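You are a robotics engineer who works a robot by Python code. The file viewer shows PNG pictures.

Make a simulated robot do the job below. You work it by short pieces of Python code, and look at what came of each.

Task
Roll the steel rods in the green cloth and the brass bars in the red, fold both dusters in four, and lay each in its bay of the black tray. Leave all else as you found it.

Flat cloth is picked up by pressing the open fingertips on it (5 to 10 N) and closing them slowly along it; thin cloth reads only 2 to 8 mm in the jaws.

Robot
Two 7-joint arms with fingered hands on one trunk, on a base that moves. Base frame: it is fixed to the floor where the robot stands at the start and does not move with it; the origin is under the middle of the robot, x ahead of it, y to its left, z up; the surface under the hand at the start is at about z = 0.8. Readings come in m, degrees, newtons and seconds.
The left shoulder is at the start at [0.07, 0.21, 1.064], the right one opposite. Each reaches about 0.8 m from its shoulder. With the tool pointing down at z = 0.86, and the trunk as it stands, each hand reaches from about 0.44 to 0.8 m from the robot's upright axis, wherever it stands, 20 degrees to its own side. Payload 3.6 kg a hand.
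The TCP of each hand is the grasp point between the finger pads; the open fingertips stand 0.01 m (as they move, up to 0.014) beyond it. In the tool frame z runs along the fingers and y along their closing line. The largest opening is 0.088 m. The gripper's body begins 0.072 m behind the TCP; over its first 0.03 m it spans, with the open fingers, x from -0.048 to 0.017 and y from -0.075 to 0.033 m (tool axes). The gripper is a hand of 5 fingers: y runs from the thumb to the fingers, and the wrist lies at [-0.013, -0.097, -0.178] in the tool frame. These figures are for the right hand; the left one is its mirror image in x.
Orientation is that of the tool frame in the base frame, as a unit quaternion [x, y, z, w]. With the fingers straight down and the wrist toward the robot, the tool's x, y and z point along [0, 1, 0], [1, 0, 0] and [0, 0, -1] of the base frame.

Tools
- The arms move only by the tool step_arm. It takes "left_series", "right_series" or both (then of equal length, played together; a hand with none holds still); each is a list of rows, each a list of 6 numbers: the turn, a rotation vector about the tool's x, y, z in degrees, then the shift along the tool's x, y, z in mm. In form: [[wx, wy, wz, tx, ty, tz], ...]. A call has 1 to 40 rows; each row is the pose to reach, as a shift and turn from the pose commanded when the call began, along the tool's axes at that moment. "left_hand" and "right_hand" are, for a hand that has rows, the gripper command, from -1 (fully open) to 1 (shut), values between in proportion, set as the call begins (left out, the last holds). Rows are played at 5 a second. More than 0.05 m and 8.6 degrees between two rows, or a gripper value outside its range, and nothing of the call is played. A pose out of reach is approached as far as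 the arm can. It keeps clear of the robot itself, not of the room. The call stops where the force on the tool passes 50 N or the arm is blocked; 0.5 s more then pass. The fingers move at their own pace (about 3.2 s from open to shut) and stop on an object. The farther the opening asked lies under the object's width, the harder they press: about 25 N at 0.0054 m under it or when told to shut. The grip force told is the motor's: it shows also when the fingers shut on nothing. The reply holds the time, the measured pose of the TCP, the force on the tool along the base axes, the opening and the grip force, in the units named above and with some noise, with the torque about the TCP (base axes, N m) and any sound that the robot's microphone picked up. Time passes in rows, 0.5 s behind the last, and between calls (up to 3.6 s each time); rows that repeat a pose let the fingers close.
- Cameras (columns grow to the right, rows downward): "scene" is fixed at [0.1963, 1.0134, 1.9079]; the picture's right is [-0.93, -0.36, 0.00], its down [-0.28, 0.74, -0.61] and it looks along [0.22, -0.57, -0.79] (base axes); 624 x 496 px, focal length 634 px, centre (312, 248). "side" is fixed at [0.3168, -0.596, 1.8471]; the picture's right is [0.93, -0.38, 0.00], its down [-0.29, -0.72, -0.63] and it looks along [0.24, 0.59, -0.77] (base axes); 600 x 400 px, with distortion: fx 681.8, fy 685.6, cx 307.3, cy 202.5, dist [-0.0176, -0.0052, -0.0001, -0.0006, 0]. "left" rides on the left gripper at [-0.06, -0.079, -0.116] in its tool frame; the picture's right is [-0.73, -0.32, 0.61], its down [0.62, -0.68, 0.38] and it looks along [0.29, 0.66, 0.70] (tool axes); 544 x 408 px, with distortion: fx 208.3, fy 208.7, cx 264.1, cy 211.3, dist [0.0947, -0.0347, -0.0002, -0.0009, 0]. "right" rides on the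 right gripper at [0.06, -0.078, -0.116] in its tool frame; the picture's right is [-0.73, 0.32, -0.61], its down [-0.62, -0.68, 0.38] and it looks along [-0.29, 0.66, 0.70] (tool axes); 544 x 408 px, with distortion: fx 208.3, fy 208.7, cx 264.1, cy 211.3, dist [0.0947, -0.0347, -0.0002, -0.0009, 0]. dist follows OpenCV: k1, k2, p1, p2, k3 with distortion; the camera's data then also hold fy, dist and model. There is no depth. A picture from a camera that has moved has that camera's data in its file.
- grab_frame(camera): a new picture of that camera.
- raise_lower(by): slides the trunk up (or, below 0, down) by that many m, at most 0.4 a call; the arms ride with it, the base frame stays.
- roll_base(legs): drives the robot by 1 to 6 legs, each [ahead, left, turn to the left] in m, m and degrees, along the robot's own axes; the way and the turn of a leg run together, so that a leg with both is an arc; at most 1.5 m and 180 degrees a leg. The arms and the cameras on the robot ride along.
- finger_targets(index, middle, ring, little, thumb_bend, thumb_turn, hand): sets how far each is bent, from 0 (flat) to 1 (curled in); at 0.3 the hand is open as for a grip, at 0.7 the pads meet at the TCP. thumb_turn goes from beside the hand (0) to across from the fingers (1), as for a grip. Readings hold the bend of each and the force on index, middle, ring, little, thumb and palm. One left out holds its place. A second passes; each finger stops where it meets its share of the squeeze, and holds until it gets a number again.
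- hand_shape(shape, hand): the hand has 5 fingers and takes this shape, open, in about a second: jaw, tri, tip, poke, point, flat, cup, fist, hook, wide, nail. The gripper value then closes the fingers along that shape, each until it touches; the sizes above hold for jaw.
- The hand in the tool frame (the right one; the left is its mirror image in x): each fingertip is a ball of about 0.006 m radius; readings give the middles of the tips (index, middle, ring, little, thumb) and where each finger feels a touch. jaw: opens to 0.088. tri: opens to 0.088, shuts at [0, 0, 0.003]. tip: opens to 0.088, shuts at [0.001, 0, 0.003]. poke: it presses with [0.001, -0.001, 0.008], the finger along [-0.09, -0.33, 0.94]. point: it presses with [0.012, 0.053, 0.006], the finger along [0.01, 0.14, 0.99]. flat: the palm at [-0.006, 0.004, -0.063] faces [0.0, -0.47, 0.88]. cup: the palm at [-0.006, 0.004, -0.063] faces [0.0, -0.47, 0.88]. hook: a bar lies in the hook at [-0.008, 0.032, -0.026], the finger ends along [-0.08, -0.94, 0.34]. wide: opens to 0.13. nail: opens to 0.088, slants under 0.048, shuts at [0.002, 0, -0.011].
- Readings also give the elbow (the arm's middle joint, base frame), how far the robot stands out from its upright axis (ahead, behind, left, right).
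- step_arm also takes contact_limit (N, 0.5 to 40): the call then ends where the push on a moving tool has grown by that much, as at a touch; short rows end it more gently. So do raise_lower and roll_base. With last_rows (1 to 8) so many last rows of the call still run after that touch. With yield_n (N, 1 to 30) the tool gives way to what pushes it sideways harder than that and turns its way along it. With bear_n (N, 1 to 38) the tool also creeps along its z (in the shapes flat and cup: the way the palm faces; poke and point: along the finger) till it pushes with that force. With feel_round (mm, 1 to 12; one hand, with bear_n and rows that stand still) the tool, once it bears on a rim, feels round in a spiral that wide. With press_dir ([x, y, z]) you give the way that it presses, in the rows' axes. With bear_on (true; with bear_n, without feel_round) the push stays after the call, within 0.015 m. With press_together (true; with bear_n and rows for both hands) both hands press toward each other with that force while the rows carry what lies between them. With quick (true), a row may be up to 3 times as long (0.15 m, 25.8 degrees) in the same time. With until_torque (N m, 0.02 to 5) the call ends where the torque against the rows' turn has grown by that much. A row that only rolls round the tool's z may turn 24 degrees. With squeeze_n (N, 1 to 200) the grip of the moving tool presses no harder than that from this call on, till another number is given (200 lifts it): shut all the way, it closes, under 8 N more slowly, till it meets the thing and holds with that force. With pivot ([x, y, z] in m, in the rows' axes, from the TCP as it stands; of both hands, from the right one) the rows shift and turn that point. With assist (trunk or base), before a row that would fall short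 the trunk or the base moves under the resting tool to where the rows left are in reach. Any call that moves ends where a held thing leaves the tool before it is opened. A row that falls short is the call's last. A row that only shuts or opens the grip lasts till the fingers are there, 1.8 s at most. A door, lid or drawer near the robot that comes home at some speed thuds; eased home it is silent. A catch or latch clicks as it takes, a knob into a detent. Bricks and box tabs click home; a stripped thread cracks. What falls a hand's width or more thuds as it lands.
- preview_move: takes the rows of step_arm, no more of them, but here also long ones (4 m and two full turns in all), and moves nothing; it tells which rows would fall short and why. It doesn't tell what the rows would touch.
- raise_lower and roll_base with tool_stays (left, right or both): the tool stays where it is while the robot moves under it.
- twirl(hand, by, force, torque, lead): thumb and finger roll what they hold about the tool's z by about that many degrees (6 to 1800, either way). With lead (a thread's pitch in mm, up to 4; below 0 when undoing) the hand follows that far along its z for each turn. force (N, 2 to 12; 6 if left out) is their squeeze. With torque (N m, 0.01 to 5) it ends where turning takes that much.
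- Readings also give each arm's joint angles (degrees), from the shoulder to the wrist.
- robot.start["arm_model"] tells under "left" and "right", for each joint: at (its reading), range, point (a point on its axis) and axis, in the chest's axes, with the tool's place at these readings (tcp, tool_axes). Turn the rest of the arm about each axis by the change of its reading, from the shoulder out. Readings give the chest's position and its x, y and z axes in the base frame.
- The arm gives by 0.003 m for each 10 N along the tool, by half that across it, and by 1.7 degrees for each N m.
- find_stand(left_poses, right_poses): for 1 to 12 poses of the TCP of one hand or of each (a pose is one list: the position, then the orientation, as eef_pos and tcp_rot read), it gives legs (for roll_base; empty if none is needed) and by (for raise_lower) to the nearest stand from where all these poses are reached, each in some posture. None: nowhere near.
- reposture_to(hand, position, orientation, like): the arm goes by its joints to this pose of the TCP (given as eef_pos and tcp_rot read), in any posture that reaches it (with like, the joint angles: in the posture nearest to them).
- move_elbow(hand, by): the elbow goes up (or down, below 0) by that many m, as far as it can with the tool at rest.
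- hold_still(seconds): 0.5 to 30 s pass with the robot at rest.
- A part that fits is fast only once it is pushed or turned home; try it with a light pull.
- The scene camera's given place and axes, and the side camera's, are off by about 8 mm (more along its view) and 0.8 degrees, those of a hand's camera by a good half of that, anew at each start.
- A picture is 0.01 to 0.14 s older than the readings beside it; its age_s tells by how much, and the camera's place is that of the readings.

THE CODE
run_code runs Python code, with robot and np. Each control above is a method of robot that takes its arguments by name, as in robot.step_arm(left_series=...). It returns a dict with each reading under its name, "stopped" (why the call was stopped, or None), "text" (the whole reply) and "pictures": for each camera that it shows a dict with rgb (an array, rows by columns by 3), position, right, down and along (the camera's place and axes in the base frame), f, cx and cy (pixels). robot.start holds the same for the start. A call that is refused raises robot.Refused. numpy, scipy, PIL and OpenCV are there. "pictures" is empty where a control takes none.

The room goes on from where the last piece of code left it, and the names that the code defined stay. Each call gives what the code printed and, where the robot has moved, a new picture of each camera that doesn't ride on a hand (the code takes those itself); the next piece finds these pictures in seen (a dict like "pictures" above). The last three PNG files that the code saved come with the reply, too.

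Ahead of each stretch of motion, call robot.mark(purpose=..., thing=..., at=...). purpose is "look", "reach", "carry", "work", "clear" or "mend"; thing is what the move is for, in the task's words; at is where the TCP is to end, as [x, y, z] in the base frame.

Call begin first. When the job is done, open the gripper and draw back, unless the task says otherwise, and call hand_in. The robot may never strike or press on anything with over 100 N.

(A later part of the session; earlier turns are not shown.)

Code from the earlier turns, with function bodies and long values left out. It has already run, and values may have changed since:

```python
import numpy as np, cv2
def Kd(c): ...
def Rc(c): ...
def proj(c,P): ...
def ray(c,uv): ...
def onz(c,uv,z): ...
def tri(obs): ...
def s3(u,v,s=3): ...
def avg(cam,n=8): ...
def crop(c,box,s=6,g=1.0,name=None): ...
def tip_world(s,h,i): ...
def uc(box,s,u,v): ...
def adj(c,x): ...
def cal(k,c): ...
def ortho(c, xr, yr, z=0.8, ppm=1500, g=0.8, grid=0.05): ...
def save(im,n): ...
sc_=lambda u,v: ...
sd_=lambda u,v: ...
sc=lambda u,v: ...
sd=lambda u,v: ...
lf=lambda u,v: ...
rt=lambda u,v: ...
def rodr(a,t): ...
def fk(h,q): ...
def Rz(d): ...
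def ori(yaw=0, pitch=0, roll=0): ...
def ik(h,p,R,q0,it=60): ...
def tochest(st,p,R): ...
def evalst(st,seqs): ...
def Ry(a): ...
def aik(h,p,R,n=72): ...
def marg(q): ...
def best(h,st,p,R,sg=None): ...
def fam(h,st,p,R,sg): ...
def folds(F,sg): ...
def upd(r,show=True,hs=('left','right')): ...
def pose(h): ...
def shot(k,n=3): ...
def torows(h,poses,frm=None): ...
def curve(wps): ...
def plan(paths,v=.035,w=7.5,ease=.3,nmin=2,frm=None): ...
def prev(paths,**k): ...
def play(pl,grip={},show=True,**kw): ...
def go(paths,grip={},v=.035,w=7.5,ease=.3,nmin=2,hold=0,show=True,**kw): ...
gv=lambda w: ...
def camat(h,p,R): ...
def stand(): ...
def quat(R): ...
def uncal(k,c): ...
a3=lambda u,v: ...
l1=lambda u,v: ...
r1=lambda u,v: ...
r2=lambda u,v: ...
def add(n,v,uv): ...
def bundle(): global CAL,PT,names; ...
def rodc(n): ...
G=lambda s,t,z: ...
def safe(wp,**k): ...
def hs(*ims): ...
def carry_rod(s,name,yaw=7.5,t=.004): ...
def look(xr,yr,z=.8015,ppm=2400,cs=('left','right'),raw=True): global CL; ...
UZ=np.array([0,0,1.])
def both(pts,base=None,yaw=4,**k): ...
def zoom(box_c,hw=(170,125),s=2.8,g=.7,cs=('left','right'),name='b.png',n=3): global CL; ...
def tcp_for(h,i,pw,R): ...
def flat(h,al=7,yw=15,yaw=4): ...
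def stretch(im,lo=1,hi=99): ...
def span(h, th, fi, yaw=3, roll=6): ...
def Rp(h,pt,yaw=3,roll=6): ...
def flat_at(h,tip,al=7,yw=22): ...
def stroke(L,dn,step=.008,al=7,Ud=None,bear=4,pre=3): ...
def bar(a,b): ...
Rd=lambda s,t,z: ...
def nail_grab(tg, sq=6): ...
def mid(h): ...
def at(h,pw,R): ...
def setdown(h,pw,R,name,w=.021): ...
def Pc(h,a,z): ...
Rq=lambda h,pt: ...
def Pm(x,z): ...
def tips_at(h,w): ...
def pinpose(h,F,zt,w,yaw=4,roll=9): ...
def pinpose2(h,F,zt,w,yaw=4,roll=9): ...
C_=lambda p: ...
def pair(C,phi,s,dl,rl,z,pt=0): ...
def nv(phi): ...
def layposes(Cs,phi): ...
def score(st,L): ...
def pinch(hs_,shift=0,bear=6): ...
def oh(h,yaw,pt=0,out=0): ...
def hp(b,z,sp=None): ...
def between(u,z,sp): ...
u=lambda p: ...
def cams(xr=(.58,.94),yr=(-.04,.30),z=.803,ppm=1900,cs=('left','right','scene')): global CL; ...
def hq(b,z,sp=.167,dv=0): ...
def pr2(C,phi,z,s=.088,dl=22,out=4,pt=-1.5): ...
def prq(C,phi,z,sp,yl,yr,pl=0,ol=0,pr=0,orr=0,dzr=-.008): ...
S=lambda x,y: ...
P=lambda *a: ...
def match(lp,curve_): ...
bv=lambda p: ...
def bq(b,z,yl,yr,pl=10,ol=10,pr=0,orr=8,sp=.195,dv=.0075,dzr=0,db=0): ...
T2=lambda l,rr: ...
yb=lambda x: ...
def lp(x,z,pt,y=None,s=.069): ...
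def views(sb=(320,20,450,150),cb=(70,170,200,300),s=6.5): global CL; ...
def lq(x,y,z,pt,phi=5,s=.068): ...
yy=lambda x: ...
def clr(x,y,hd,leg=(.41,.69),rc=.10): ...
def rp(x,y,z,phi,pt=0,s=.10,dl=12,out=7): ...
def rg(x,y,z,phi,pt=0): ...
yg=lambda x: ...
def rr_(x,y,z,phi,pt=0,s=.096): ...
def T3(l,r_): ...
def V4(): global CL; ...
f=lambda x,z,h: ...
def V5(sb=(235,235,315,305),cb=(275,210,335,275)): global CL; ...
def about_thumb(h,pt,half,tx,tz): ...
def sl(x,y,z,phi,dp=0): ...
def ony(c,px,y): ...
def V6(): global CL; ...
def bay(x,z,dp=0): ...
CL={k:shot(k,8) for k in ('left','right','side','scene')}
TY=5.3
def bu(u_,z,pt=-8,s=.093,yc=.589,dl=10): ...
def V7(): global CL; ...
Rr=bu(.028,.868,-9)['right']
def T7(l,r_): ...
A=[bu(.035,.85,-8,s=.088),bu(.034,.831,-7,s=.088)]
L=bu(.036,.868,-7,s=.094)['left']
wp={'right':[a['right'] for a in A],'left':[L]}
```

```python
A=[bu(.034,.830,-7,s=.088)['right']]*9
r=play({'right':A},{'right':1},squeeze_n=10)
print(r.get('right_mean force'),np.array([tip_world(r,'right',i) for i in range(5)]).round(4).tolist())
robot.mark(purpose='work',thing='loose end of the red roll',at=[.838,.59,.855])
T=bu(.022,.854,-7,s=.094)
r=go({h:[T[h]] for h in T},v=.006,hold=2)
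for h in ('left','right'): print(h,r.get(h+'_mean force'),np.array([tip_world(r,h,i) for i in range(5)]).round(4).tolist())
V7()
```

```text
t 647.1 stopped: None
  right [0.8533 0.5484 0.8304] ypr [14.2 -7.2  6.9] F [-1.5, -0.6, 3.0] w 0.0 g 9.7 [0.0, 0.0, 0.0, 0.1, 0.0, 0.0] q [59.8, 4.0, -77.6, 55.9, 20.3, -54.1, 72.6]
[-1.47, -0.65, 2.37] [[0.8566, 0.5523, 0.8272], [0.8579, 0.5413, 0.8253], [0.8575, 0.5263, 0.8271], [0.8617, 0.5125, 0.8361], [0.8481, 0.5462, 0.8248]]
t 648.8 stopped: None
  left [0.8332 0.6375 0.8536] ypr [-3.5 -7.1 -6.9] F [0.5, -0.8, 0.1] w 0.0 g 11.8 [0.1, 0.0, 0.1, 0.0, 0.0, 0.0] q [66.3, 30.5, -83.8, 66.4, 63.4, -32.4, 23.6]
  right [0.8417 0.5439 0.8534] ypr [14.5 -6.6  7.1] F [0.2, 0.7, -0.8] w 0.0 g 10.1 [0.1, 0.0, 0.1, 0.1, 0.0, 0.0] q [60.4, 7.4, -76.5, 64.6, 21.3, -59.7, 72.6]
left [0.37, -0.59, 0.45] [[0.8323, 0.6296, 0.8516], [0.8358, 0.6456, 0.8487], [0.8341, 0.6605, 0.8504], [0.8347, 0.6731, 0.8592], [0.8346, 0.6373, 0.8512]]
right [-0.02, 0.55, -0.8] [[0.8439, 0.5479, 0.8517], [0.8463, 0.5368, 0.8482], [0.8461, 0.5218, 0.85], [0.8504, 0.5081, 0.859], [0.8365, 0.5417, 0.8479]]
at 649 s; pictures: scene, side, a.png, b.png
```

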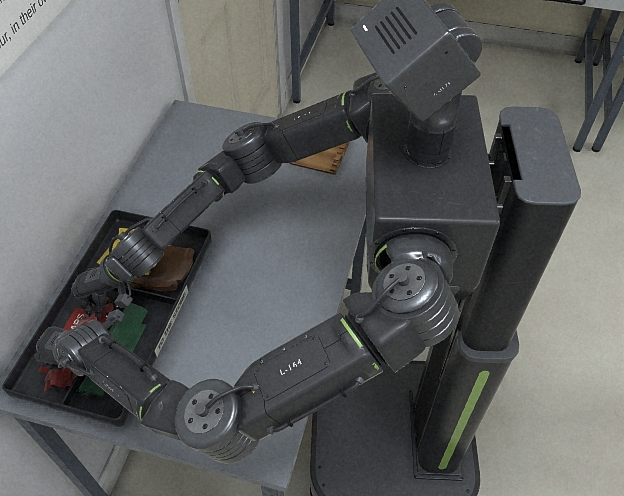

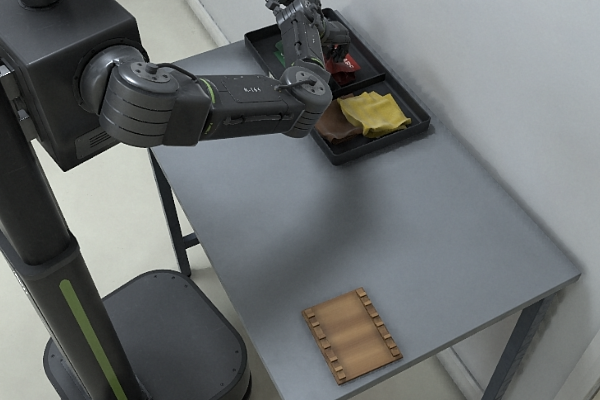

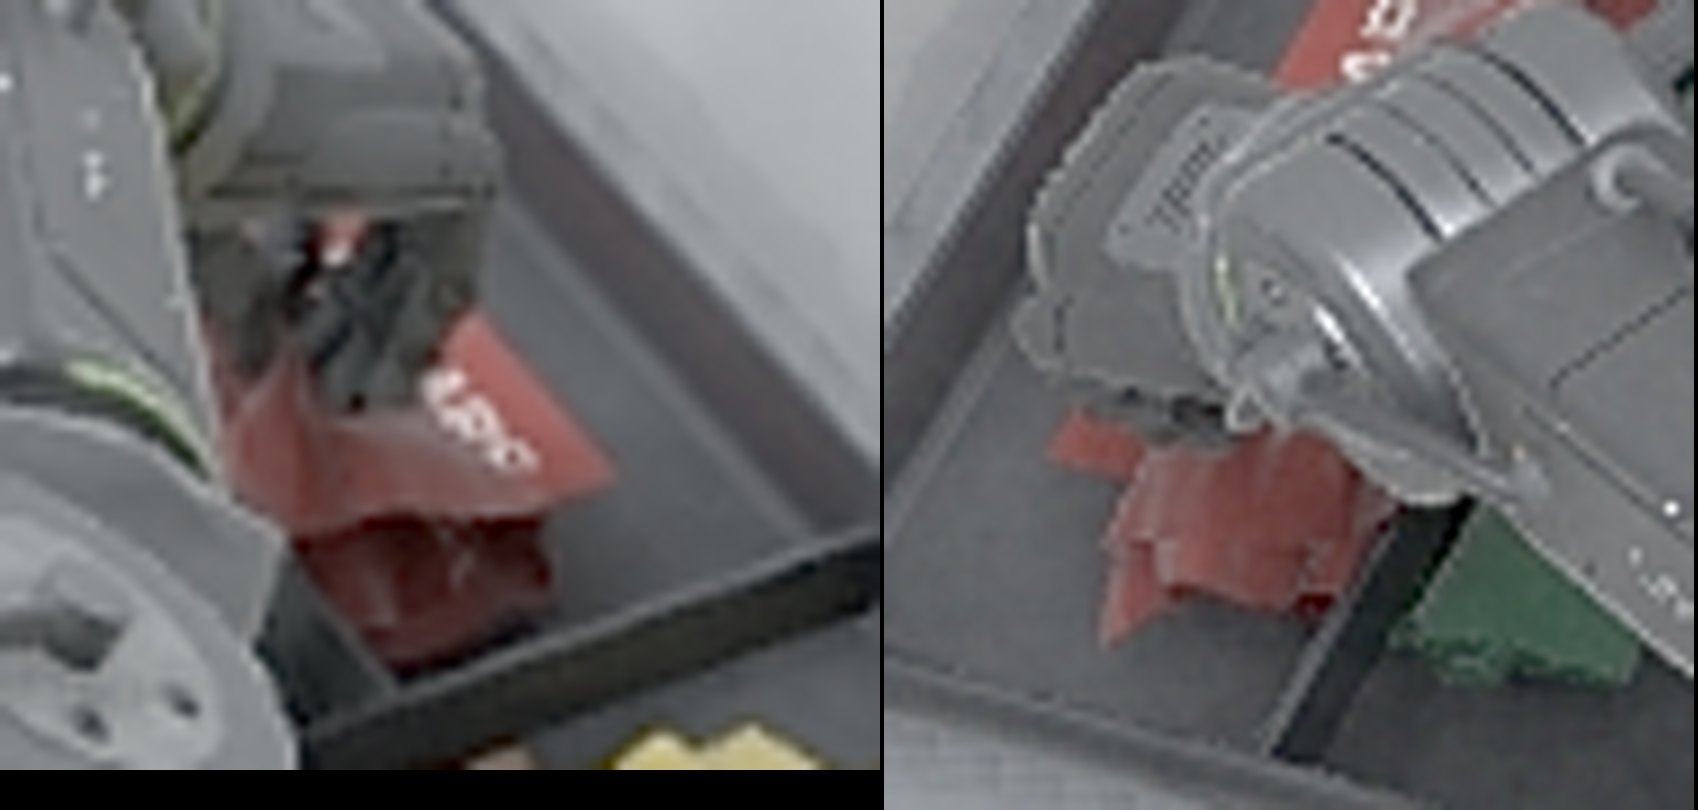

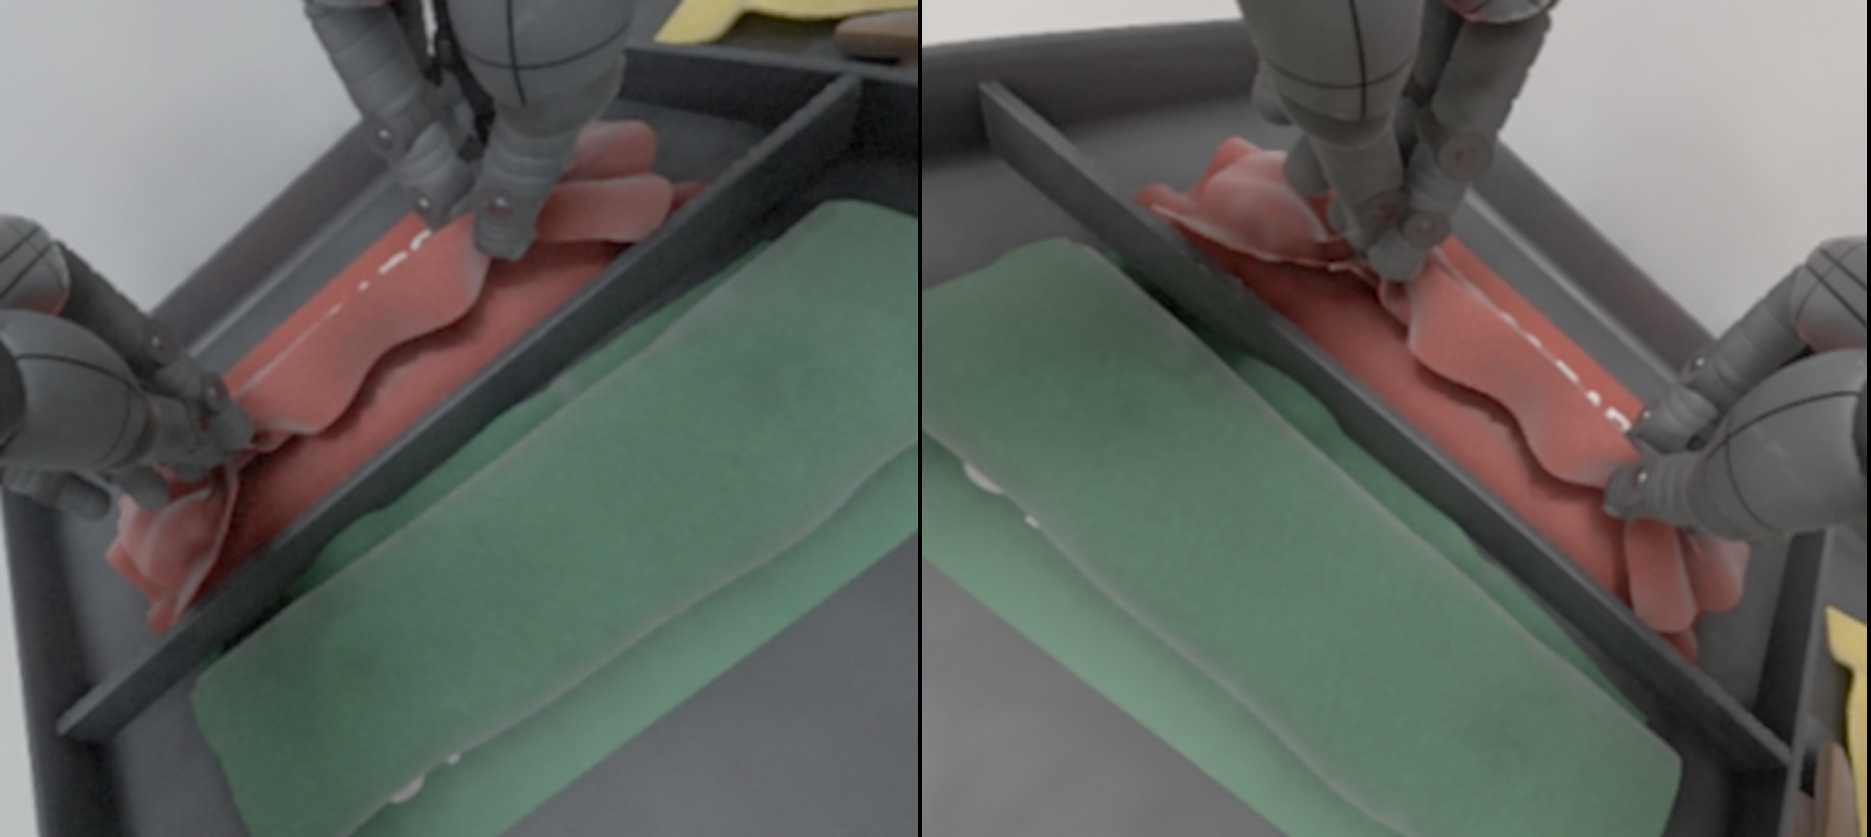

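```python
def two(ul,ur,z,pt,s=.096): return {'left':bu(ul,z,pt,s)['left'],'right':bu(ur,z,pt,s)['right']}
A=[two(.012,.016,.847,-4),two(.004,.011,.840,-1)]
wp={h:[a[h] for a in A] for h in A[0]}
B=[two(.002,.008,.840,0),two(-.003,.001,.839,1),two(-.009,-.006,.839,2),two(-.015,-.013,.840,3),two(-.020,-.019,.841,3),two(-.024,-.024,.843,3),two(-.026,-.026,.848,3),two(-.025,-.025,.856,2),two(-.022,-.022,.864,0),two(-.019,-.019,.868,-2)]
if safe({h:wp[h]+[b[h] for b in B[5::2]] for h in wp},v=.005,w=3):
    r=go(wp,v=.005,w=3,hold=2)
    for h in ('left','right'): print(h,r.get(h+'_mean force'))
    V7()
```

```text
t 650.5 stopped: None
  left [0.815  0.6374 0.8399] ypr [-5.  -1.2 -7.2] F [0.7, -0.3, 0.2] w 0.0 g 12.2 [0.0, 0.1, 0.1, 0.0, 0.0, 0.1] q [66.5, 30.3, -84.6, 65.7, 69.2, -37.0, 18.7]
  right [0.8303 0.5423 0.8396] ypr [15.4 -1.3  7. ] F [0.1, -0.4, 0.0] w 0.0 g 9.9 [0.0, 0.0, 0.0, 0.0, 0.0, 0.1] q [60.7, 6.7, -77.1, 62.5, 27.6, -59.9, 69.2]
left [0.1, -0.28, -0.13]
right [-0.07, -0.32, 0.03]
at 651 s; pictures: scene, side, a.png, b.png
```

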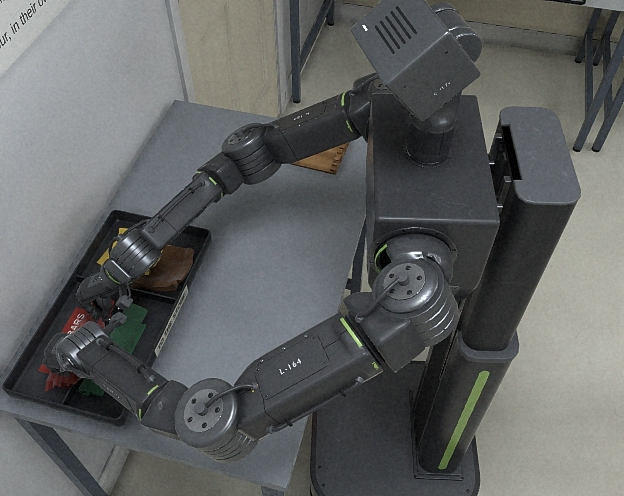

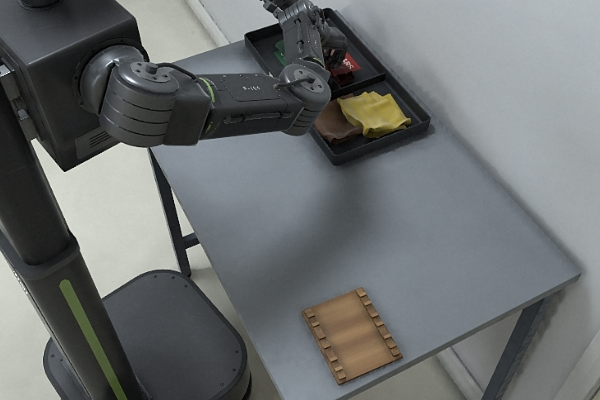

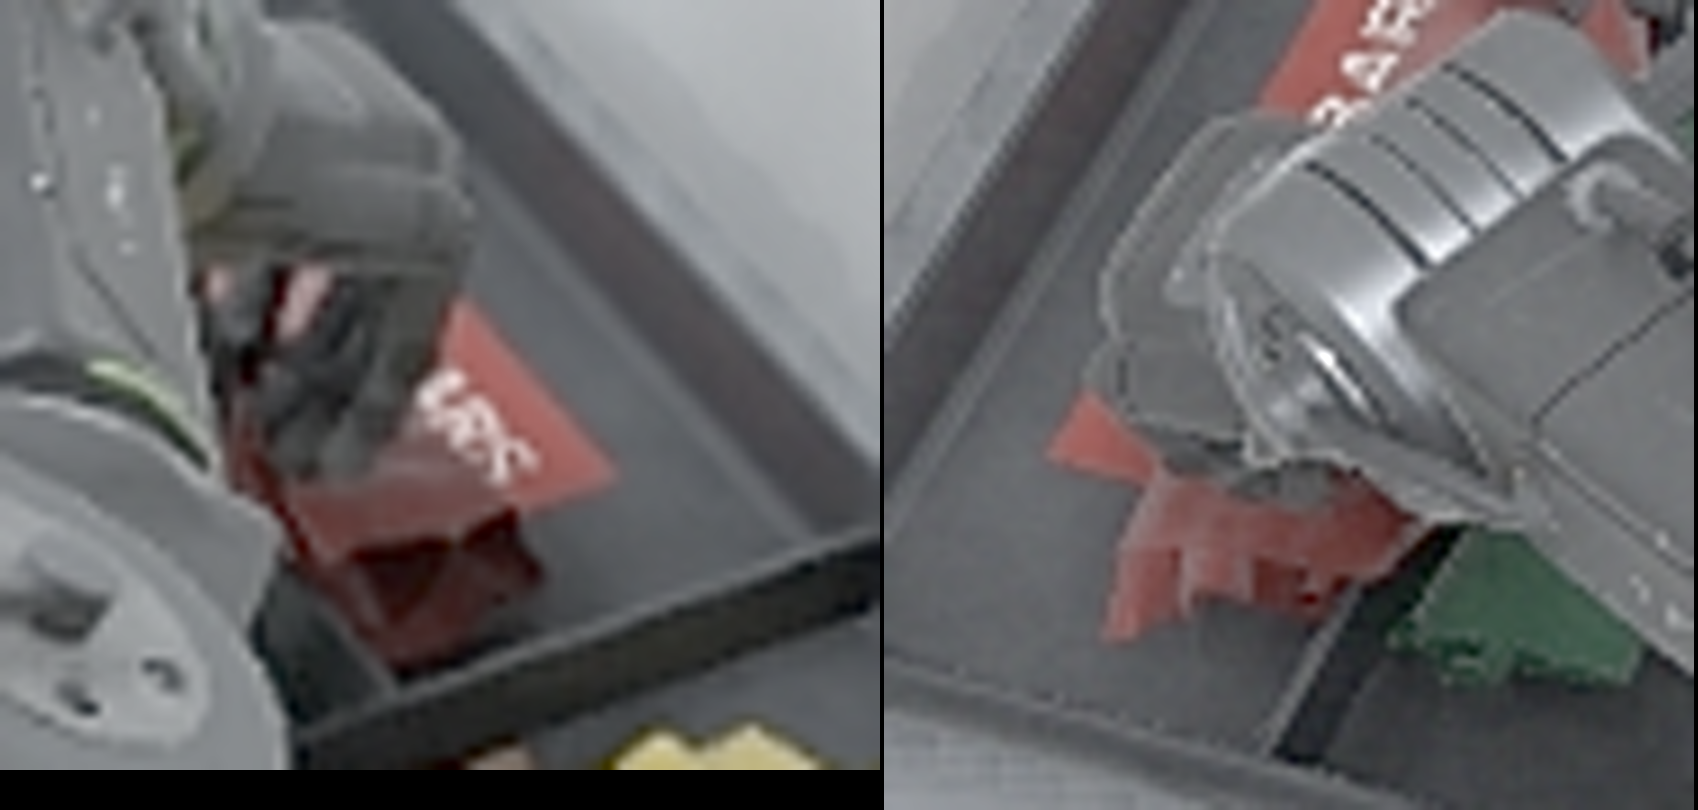

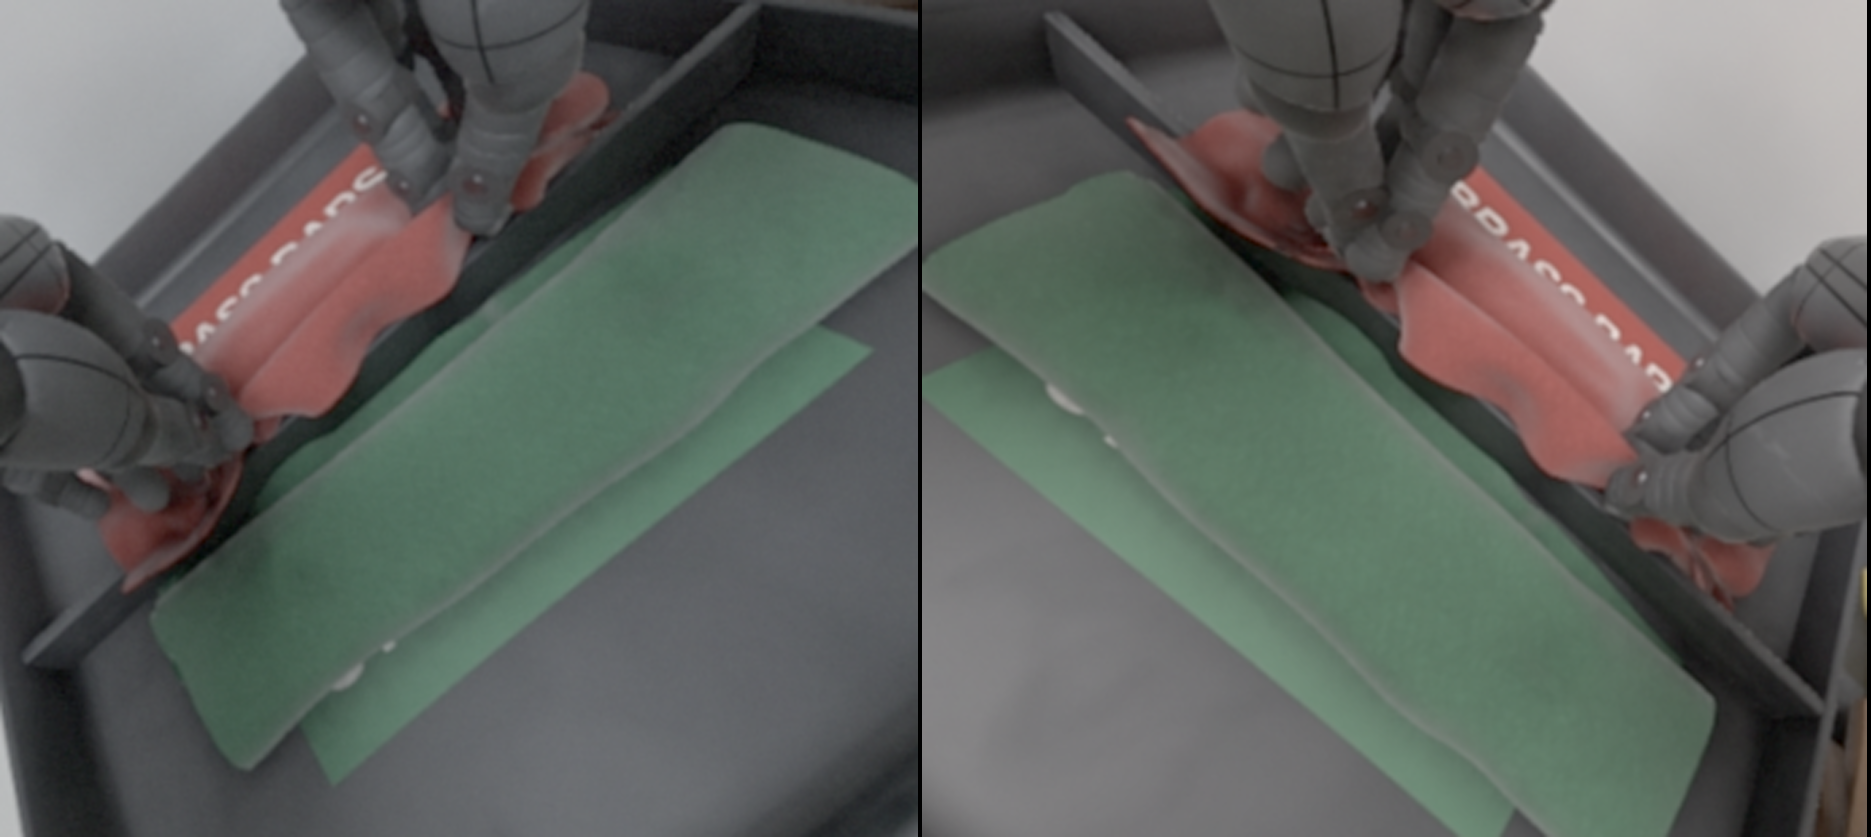

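```python
A=[two(.001,.008,.840,0),two(-.002,.005,.840,0),two(-.004,.003,.840,1),two(-.004,.003,.840,1),two(-.004,.003,.840,1)]
r=play({h:[a[h] for a in A] for h in A[0]},contact_limit=3.5)
for h in ('left','right'): print(h,r.get(h+'_mean force'))
B=[two(-.004,.003,.840,1),two(-.007,-.001,.840,2),two(-.012,-.008,.840,3),two(-.018,-.015,.840,3),two(-.024,-.022,.841,3),two(-.029,-.028,.843,3),two(-.031,-.031,.849,3),two(-.028,-.028,.858,1),two(-.021,-.021,.866,-3),two(-.014,-.014,.871,-7),two(-.010,-.010,.872,-9)]
pl={h:[a[h] for a in B] for h in B[0]}
pr=robot.preview_move(**{h+'_series':torows(h,ps) for h,ps in pl.items()});print('short' in pr['text'])
if 'short' not in pr['text']:
    r=play(pl,{'left':gv(.02),'right':gv(.02)})
V7()
```

```text
t 651.7 stopped: None
  left [0.8069 0.6364 0.8398] ypr [-4.5  1.  -7.2] F [-0.2, -0.9, -0.1] w 0.0 g 12.2 [0.1, 0.1, 0.0, 0.1, 0.1, 0.1] q [66.8, 30.9, -84.9, 67.2, 69.0, -39.5, 20.4]
  right [0.8229 0.5415 0.8404] ypr [15.1  1.2  7. ] F [0.4, 0.1, 0.2] w 0.0 g 10.1 [0.1, 0.0, 0.0, 0.0, 0.1, 0.1] q [60.7, 6.6, -76.4, 63.0, 29.9, -61.8, 68.1]
left [-0.08, -0.7, -0.17]
right [0.3, 0.19, 0.21]
False
t 654.4 stopped: None
  left [0.8003 0.6354 0.8723] ypr [-3.7 -8.9 -7.1] F [-0.5, -0.5, 0.7] w 0.0179 g 0.0 [0.0, 0.1, 0.0, 0.0, 0.1, 0.0] q [66.0, 38.5, -84.1, 80.9, 54.5, -33.8, 34.5]
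  right [0.8092 0.5409 0.8722] ypr [14.2 -8.8  7.2] F [-1.5, -0.4, -0.4] w 0.0213 g 0.1 [0.1, 0.1, 0.1, 0.0, 0.0, 0.1] q [60.2, 11.2, -78.8, 77.6, 17.7, -67.1, 79.3]
at 654 s; pictures: scene, side, a.png, b.png
```

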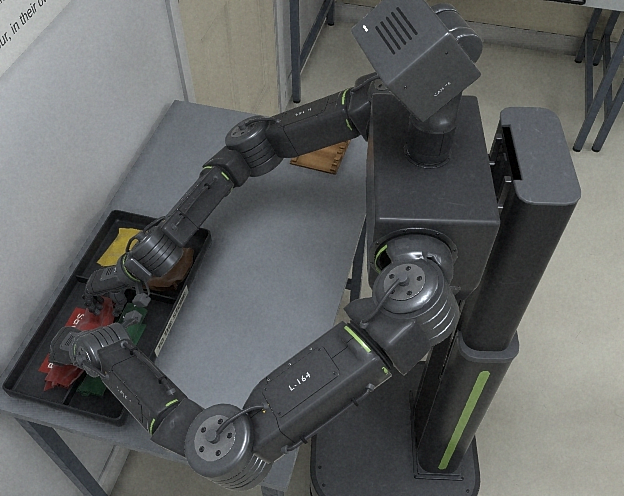

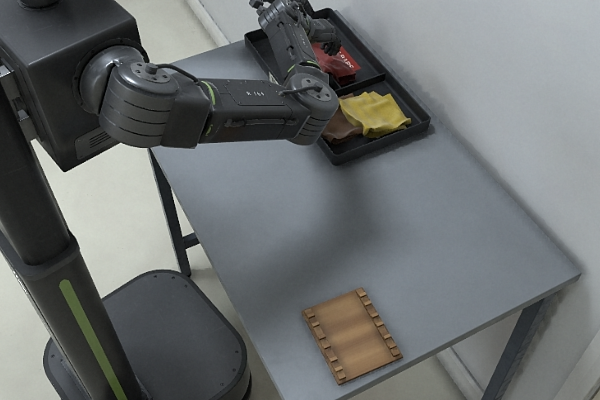

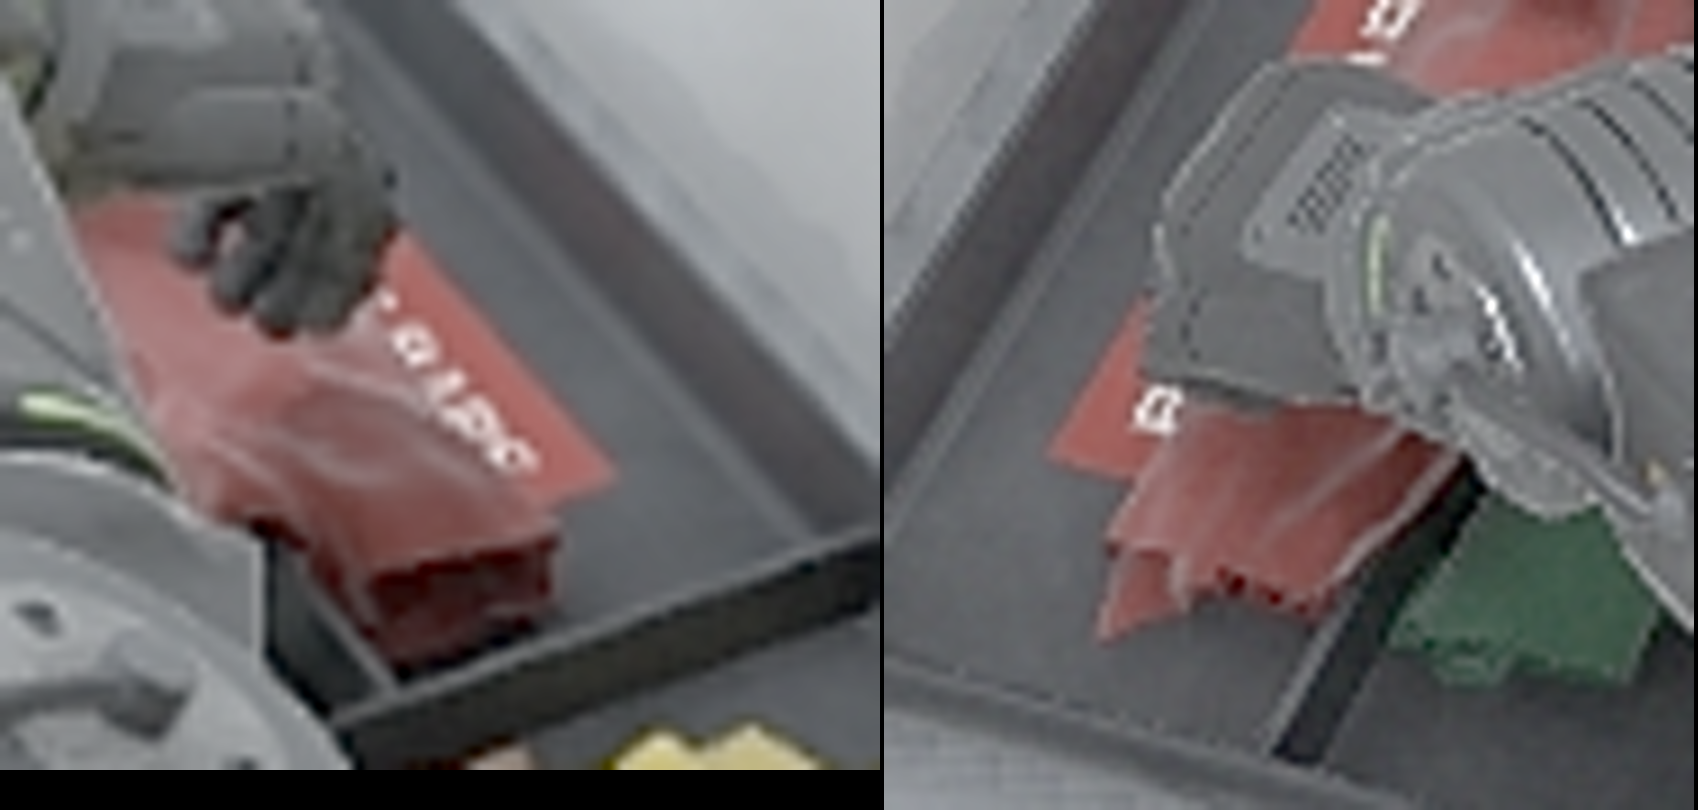

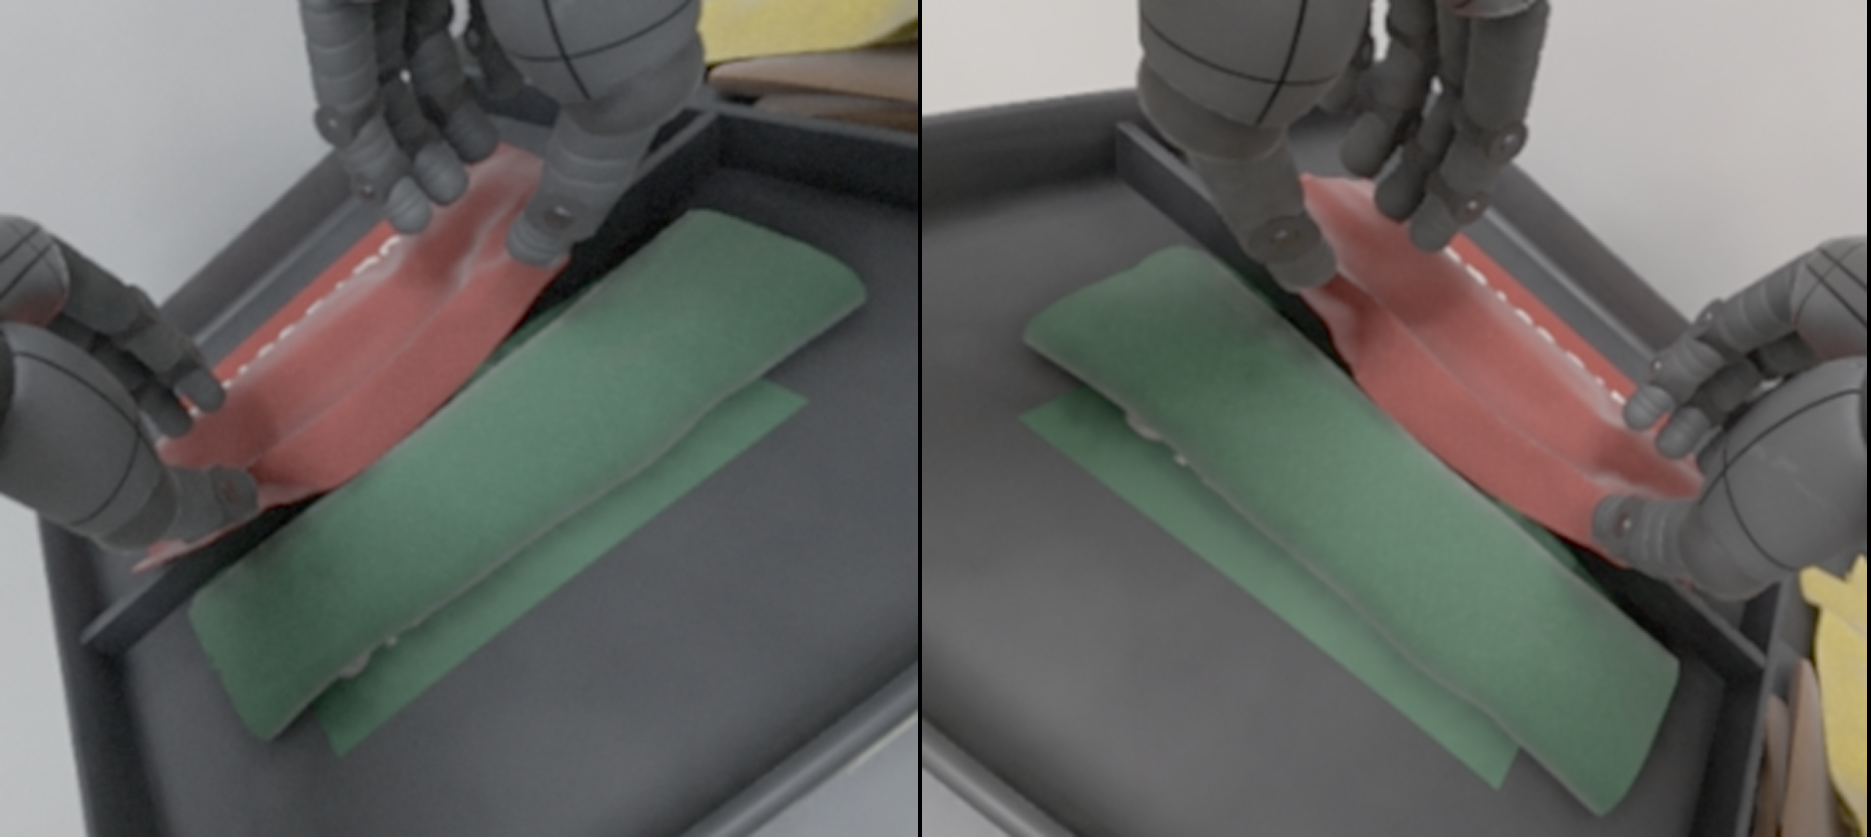

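```python
robot.mark(purpose='reach',thing='red roll with the brass bars',at=[.845,.592,.835])
A=[bu(.012,.864,-14,s=.098),bu(.028,.848,-18,s=.10),bu(.030,.8345,-18,s=.10)]
wp={h:[a[h] for a in A] for h in A[0]}
if safe(wp,v=.012,w=3):
    r=go(wp,v=.012,w=3,hold=2)
    for h in ('left','right'): print(h,r.get(h+'_mean force'),np.array([tip_world(r,h,i) for i in range(5)]).round(4).tolist())
V7()
```

```text
t 656.2 stopped: None
  left [0.8409 0.642  0.8345] ypr [ -2.7 -18.   -7. ] F [0.4, 0.0, 0.6] w 0.0179 g 0.1 [0.0, 0.0, 0.1, 0.0, 0.1, 0.0] q [59.9, 31.5, -81.5, 66.4, 46.9, -19.2, 34.2]
  right [0.8499 0.5419 0.8347] ypr [ 13.2 -18.    7.4] F [-0.7, -0.8, 0.1] w 0.0213 g 0.0 [0.0, 0.0, 0.0, 0.1, 0.1, 0.1] q [56.6, 8.2, -80.3, 65.4, 3.3, -55.5, 85.9]
left [0.44, 0.16, 0.4] [[0.8563, 0.6364, 0.8365], [0.8576, 0.6495, 0.8341], [0.8582, 0.6648, 0.8367], [0.8586, 0.6784, 0.8457], [0.8258, 0.6424, 0.8272]]
right [-0.72, -0.69, -0.07] [[0.8638, 0.5508, 0.8371], [0.868, 0.5372, 0.8353], [0.8719, 0.5226, 0.8372], [0.8735, 0.5095, 0.8457], [0.8346, 0.5379, 0.8278]]
at 656 s; pictures: scene, side, a.png, b.png
```

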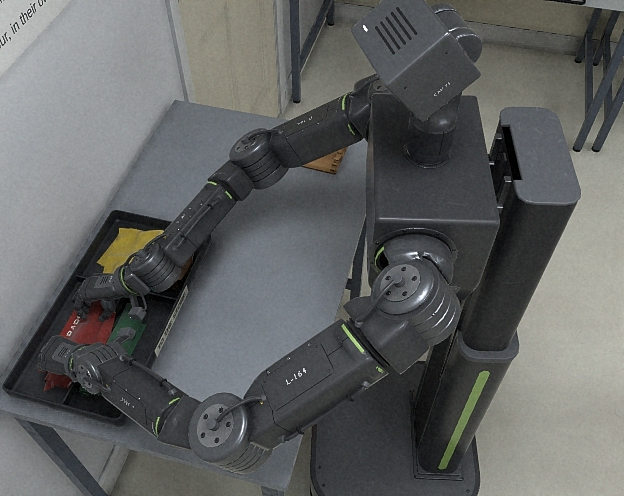

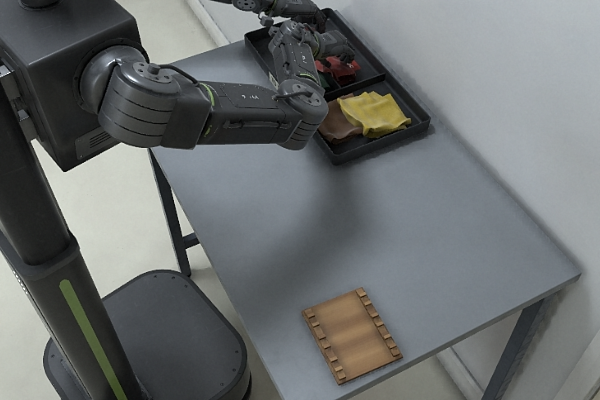

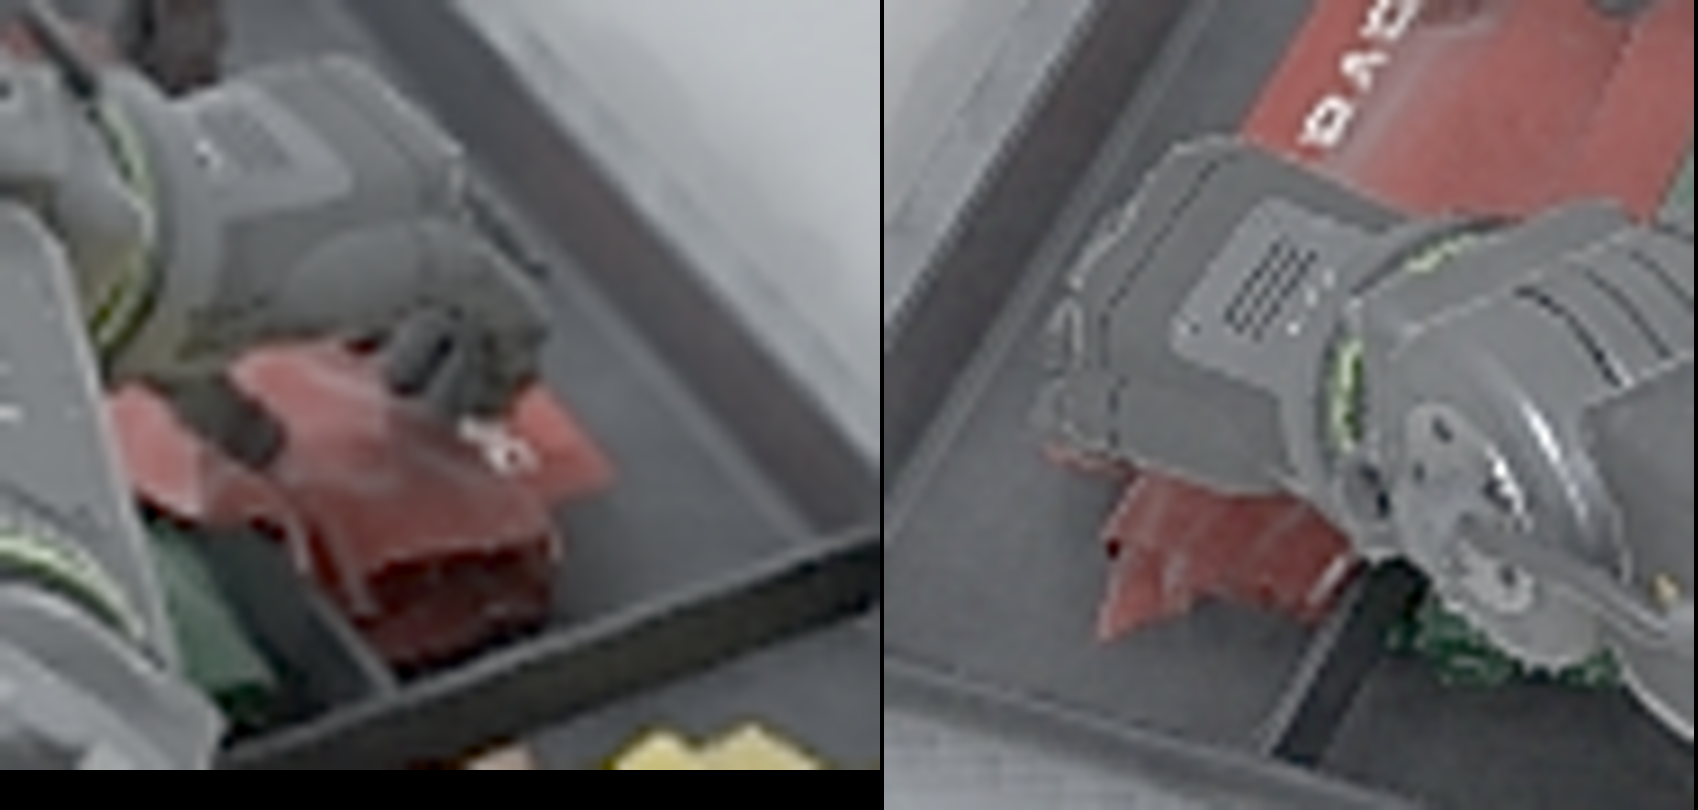

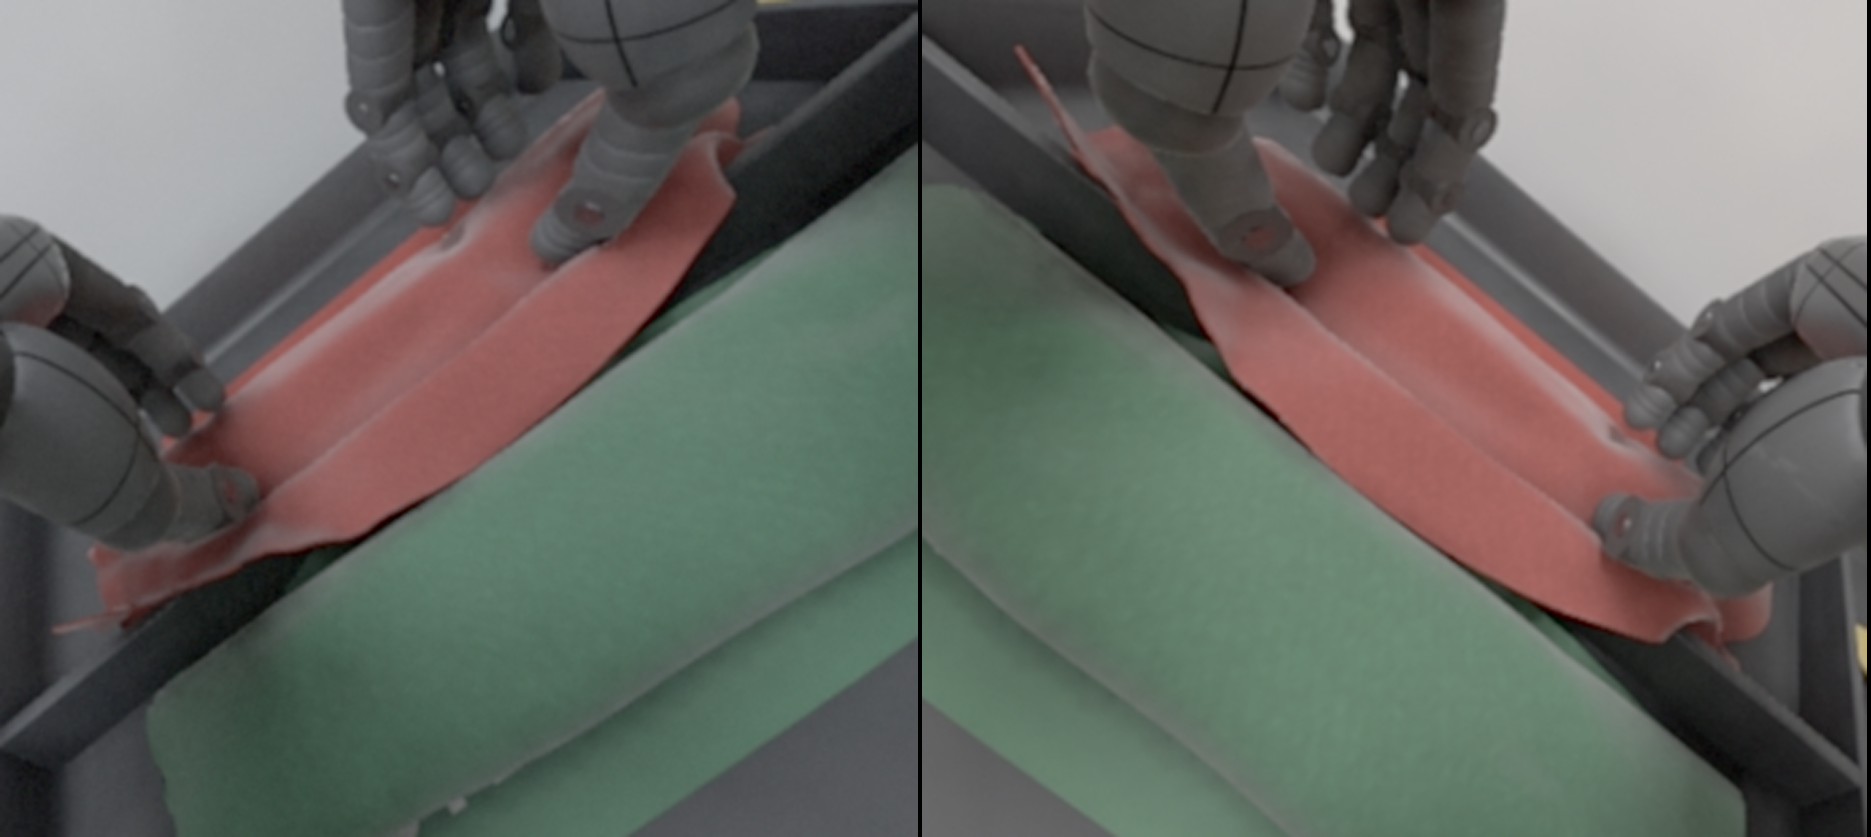

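```python
Ud=nv(TY)[0]
pl={}
for h in ('left','right'):
    p,R=pose(h);pl[h]=[(p-UZ*d+Ud*.25*d,R) for d in np.arange(1,9)*.001]
r=play(pl,contact_limit=3.5)
for h in ('left','right'): print(h,r.get(h+'_mean force'),r.get(h+'_touch'),np.array([tip_world(r,h,i) for i in range(5)]).round(4).tolist())
V7()
```

```text
t 657.8 stopped: stopped in row 5 (right hand): the force on the tool changed by as much as was asked; the commanded pose now lies on the row's line, as far along as the tool got
  left [0.8418 0.642  0.8335] ypr [ -2.7 -17.9  -7.1] F [0.2, 0.6, 3.0] w 0.0188 g 0.1 [0.1, 0.0, 0.0, 0.0, 0.1, 0.0] q [60.1, 31.1, -81.7, 65.7, 47.5, -19.0, 33.7]
  right [0.8505 0.5411 0.8335] ypr [ 13.2 -17.9   7.5] F [-0.9, -0.7, 1.9] w 0.0207 g 0.1 [0.0, 0.0, 0.0, 0.0, 0.0, 0.0] q [56.4, 8.1, -80.1, 65.1, 3.2, -55.2, 85.7]
left None None [[0.8572, 0.6364, 0.8355], [0.8585, 0.6495, 0.833], [0.8591, 0.6648, 0.8356], [0.8595, 0.6784, 0.8446], [0.8265, 0.6422, 0.8263]]
right None None [[0.8644, 0.55, 0.8359], [0.8686, 0.5364, 0.834], [0.8725, 0.5218, 0.8359], [0.8741, 0.5087, 0.8445], [0.8358, 0.5386, 0.8268]]
at 658 s; pictures: scene, side, a.png, b.png
```

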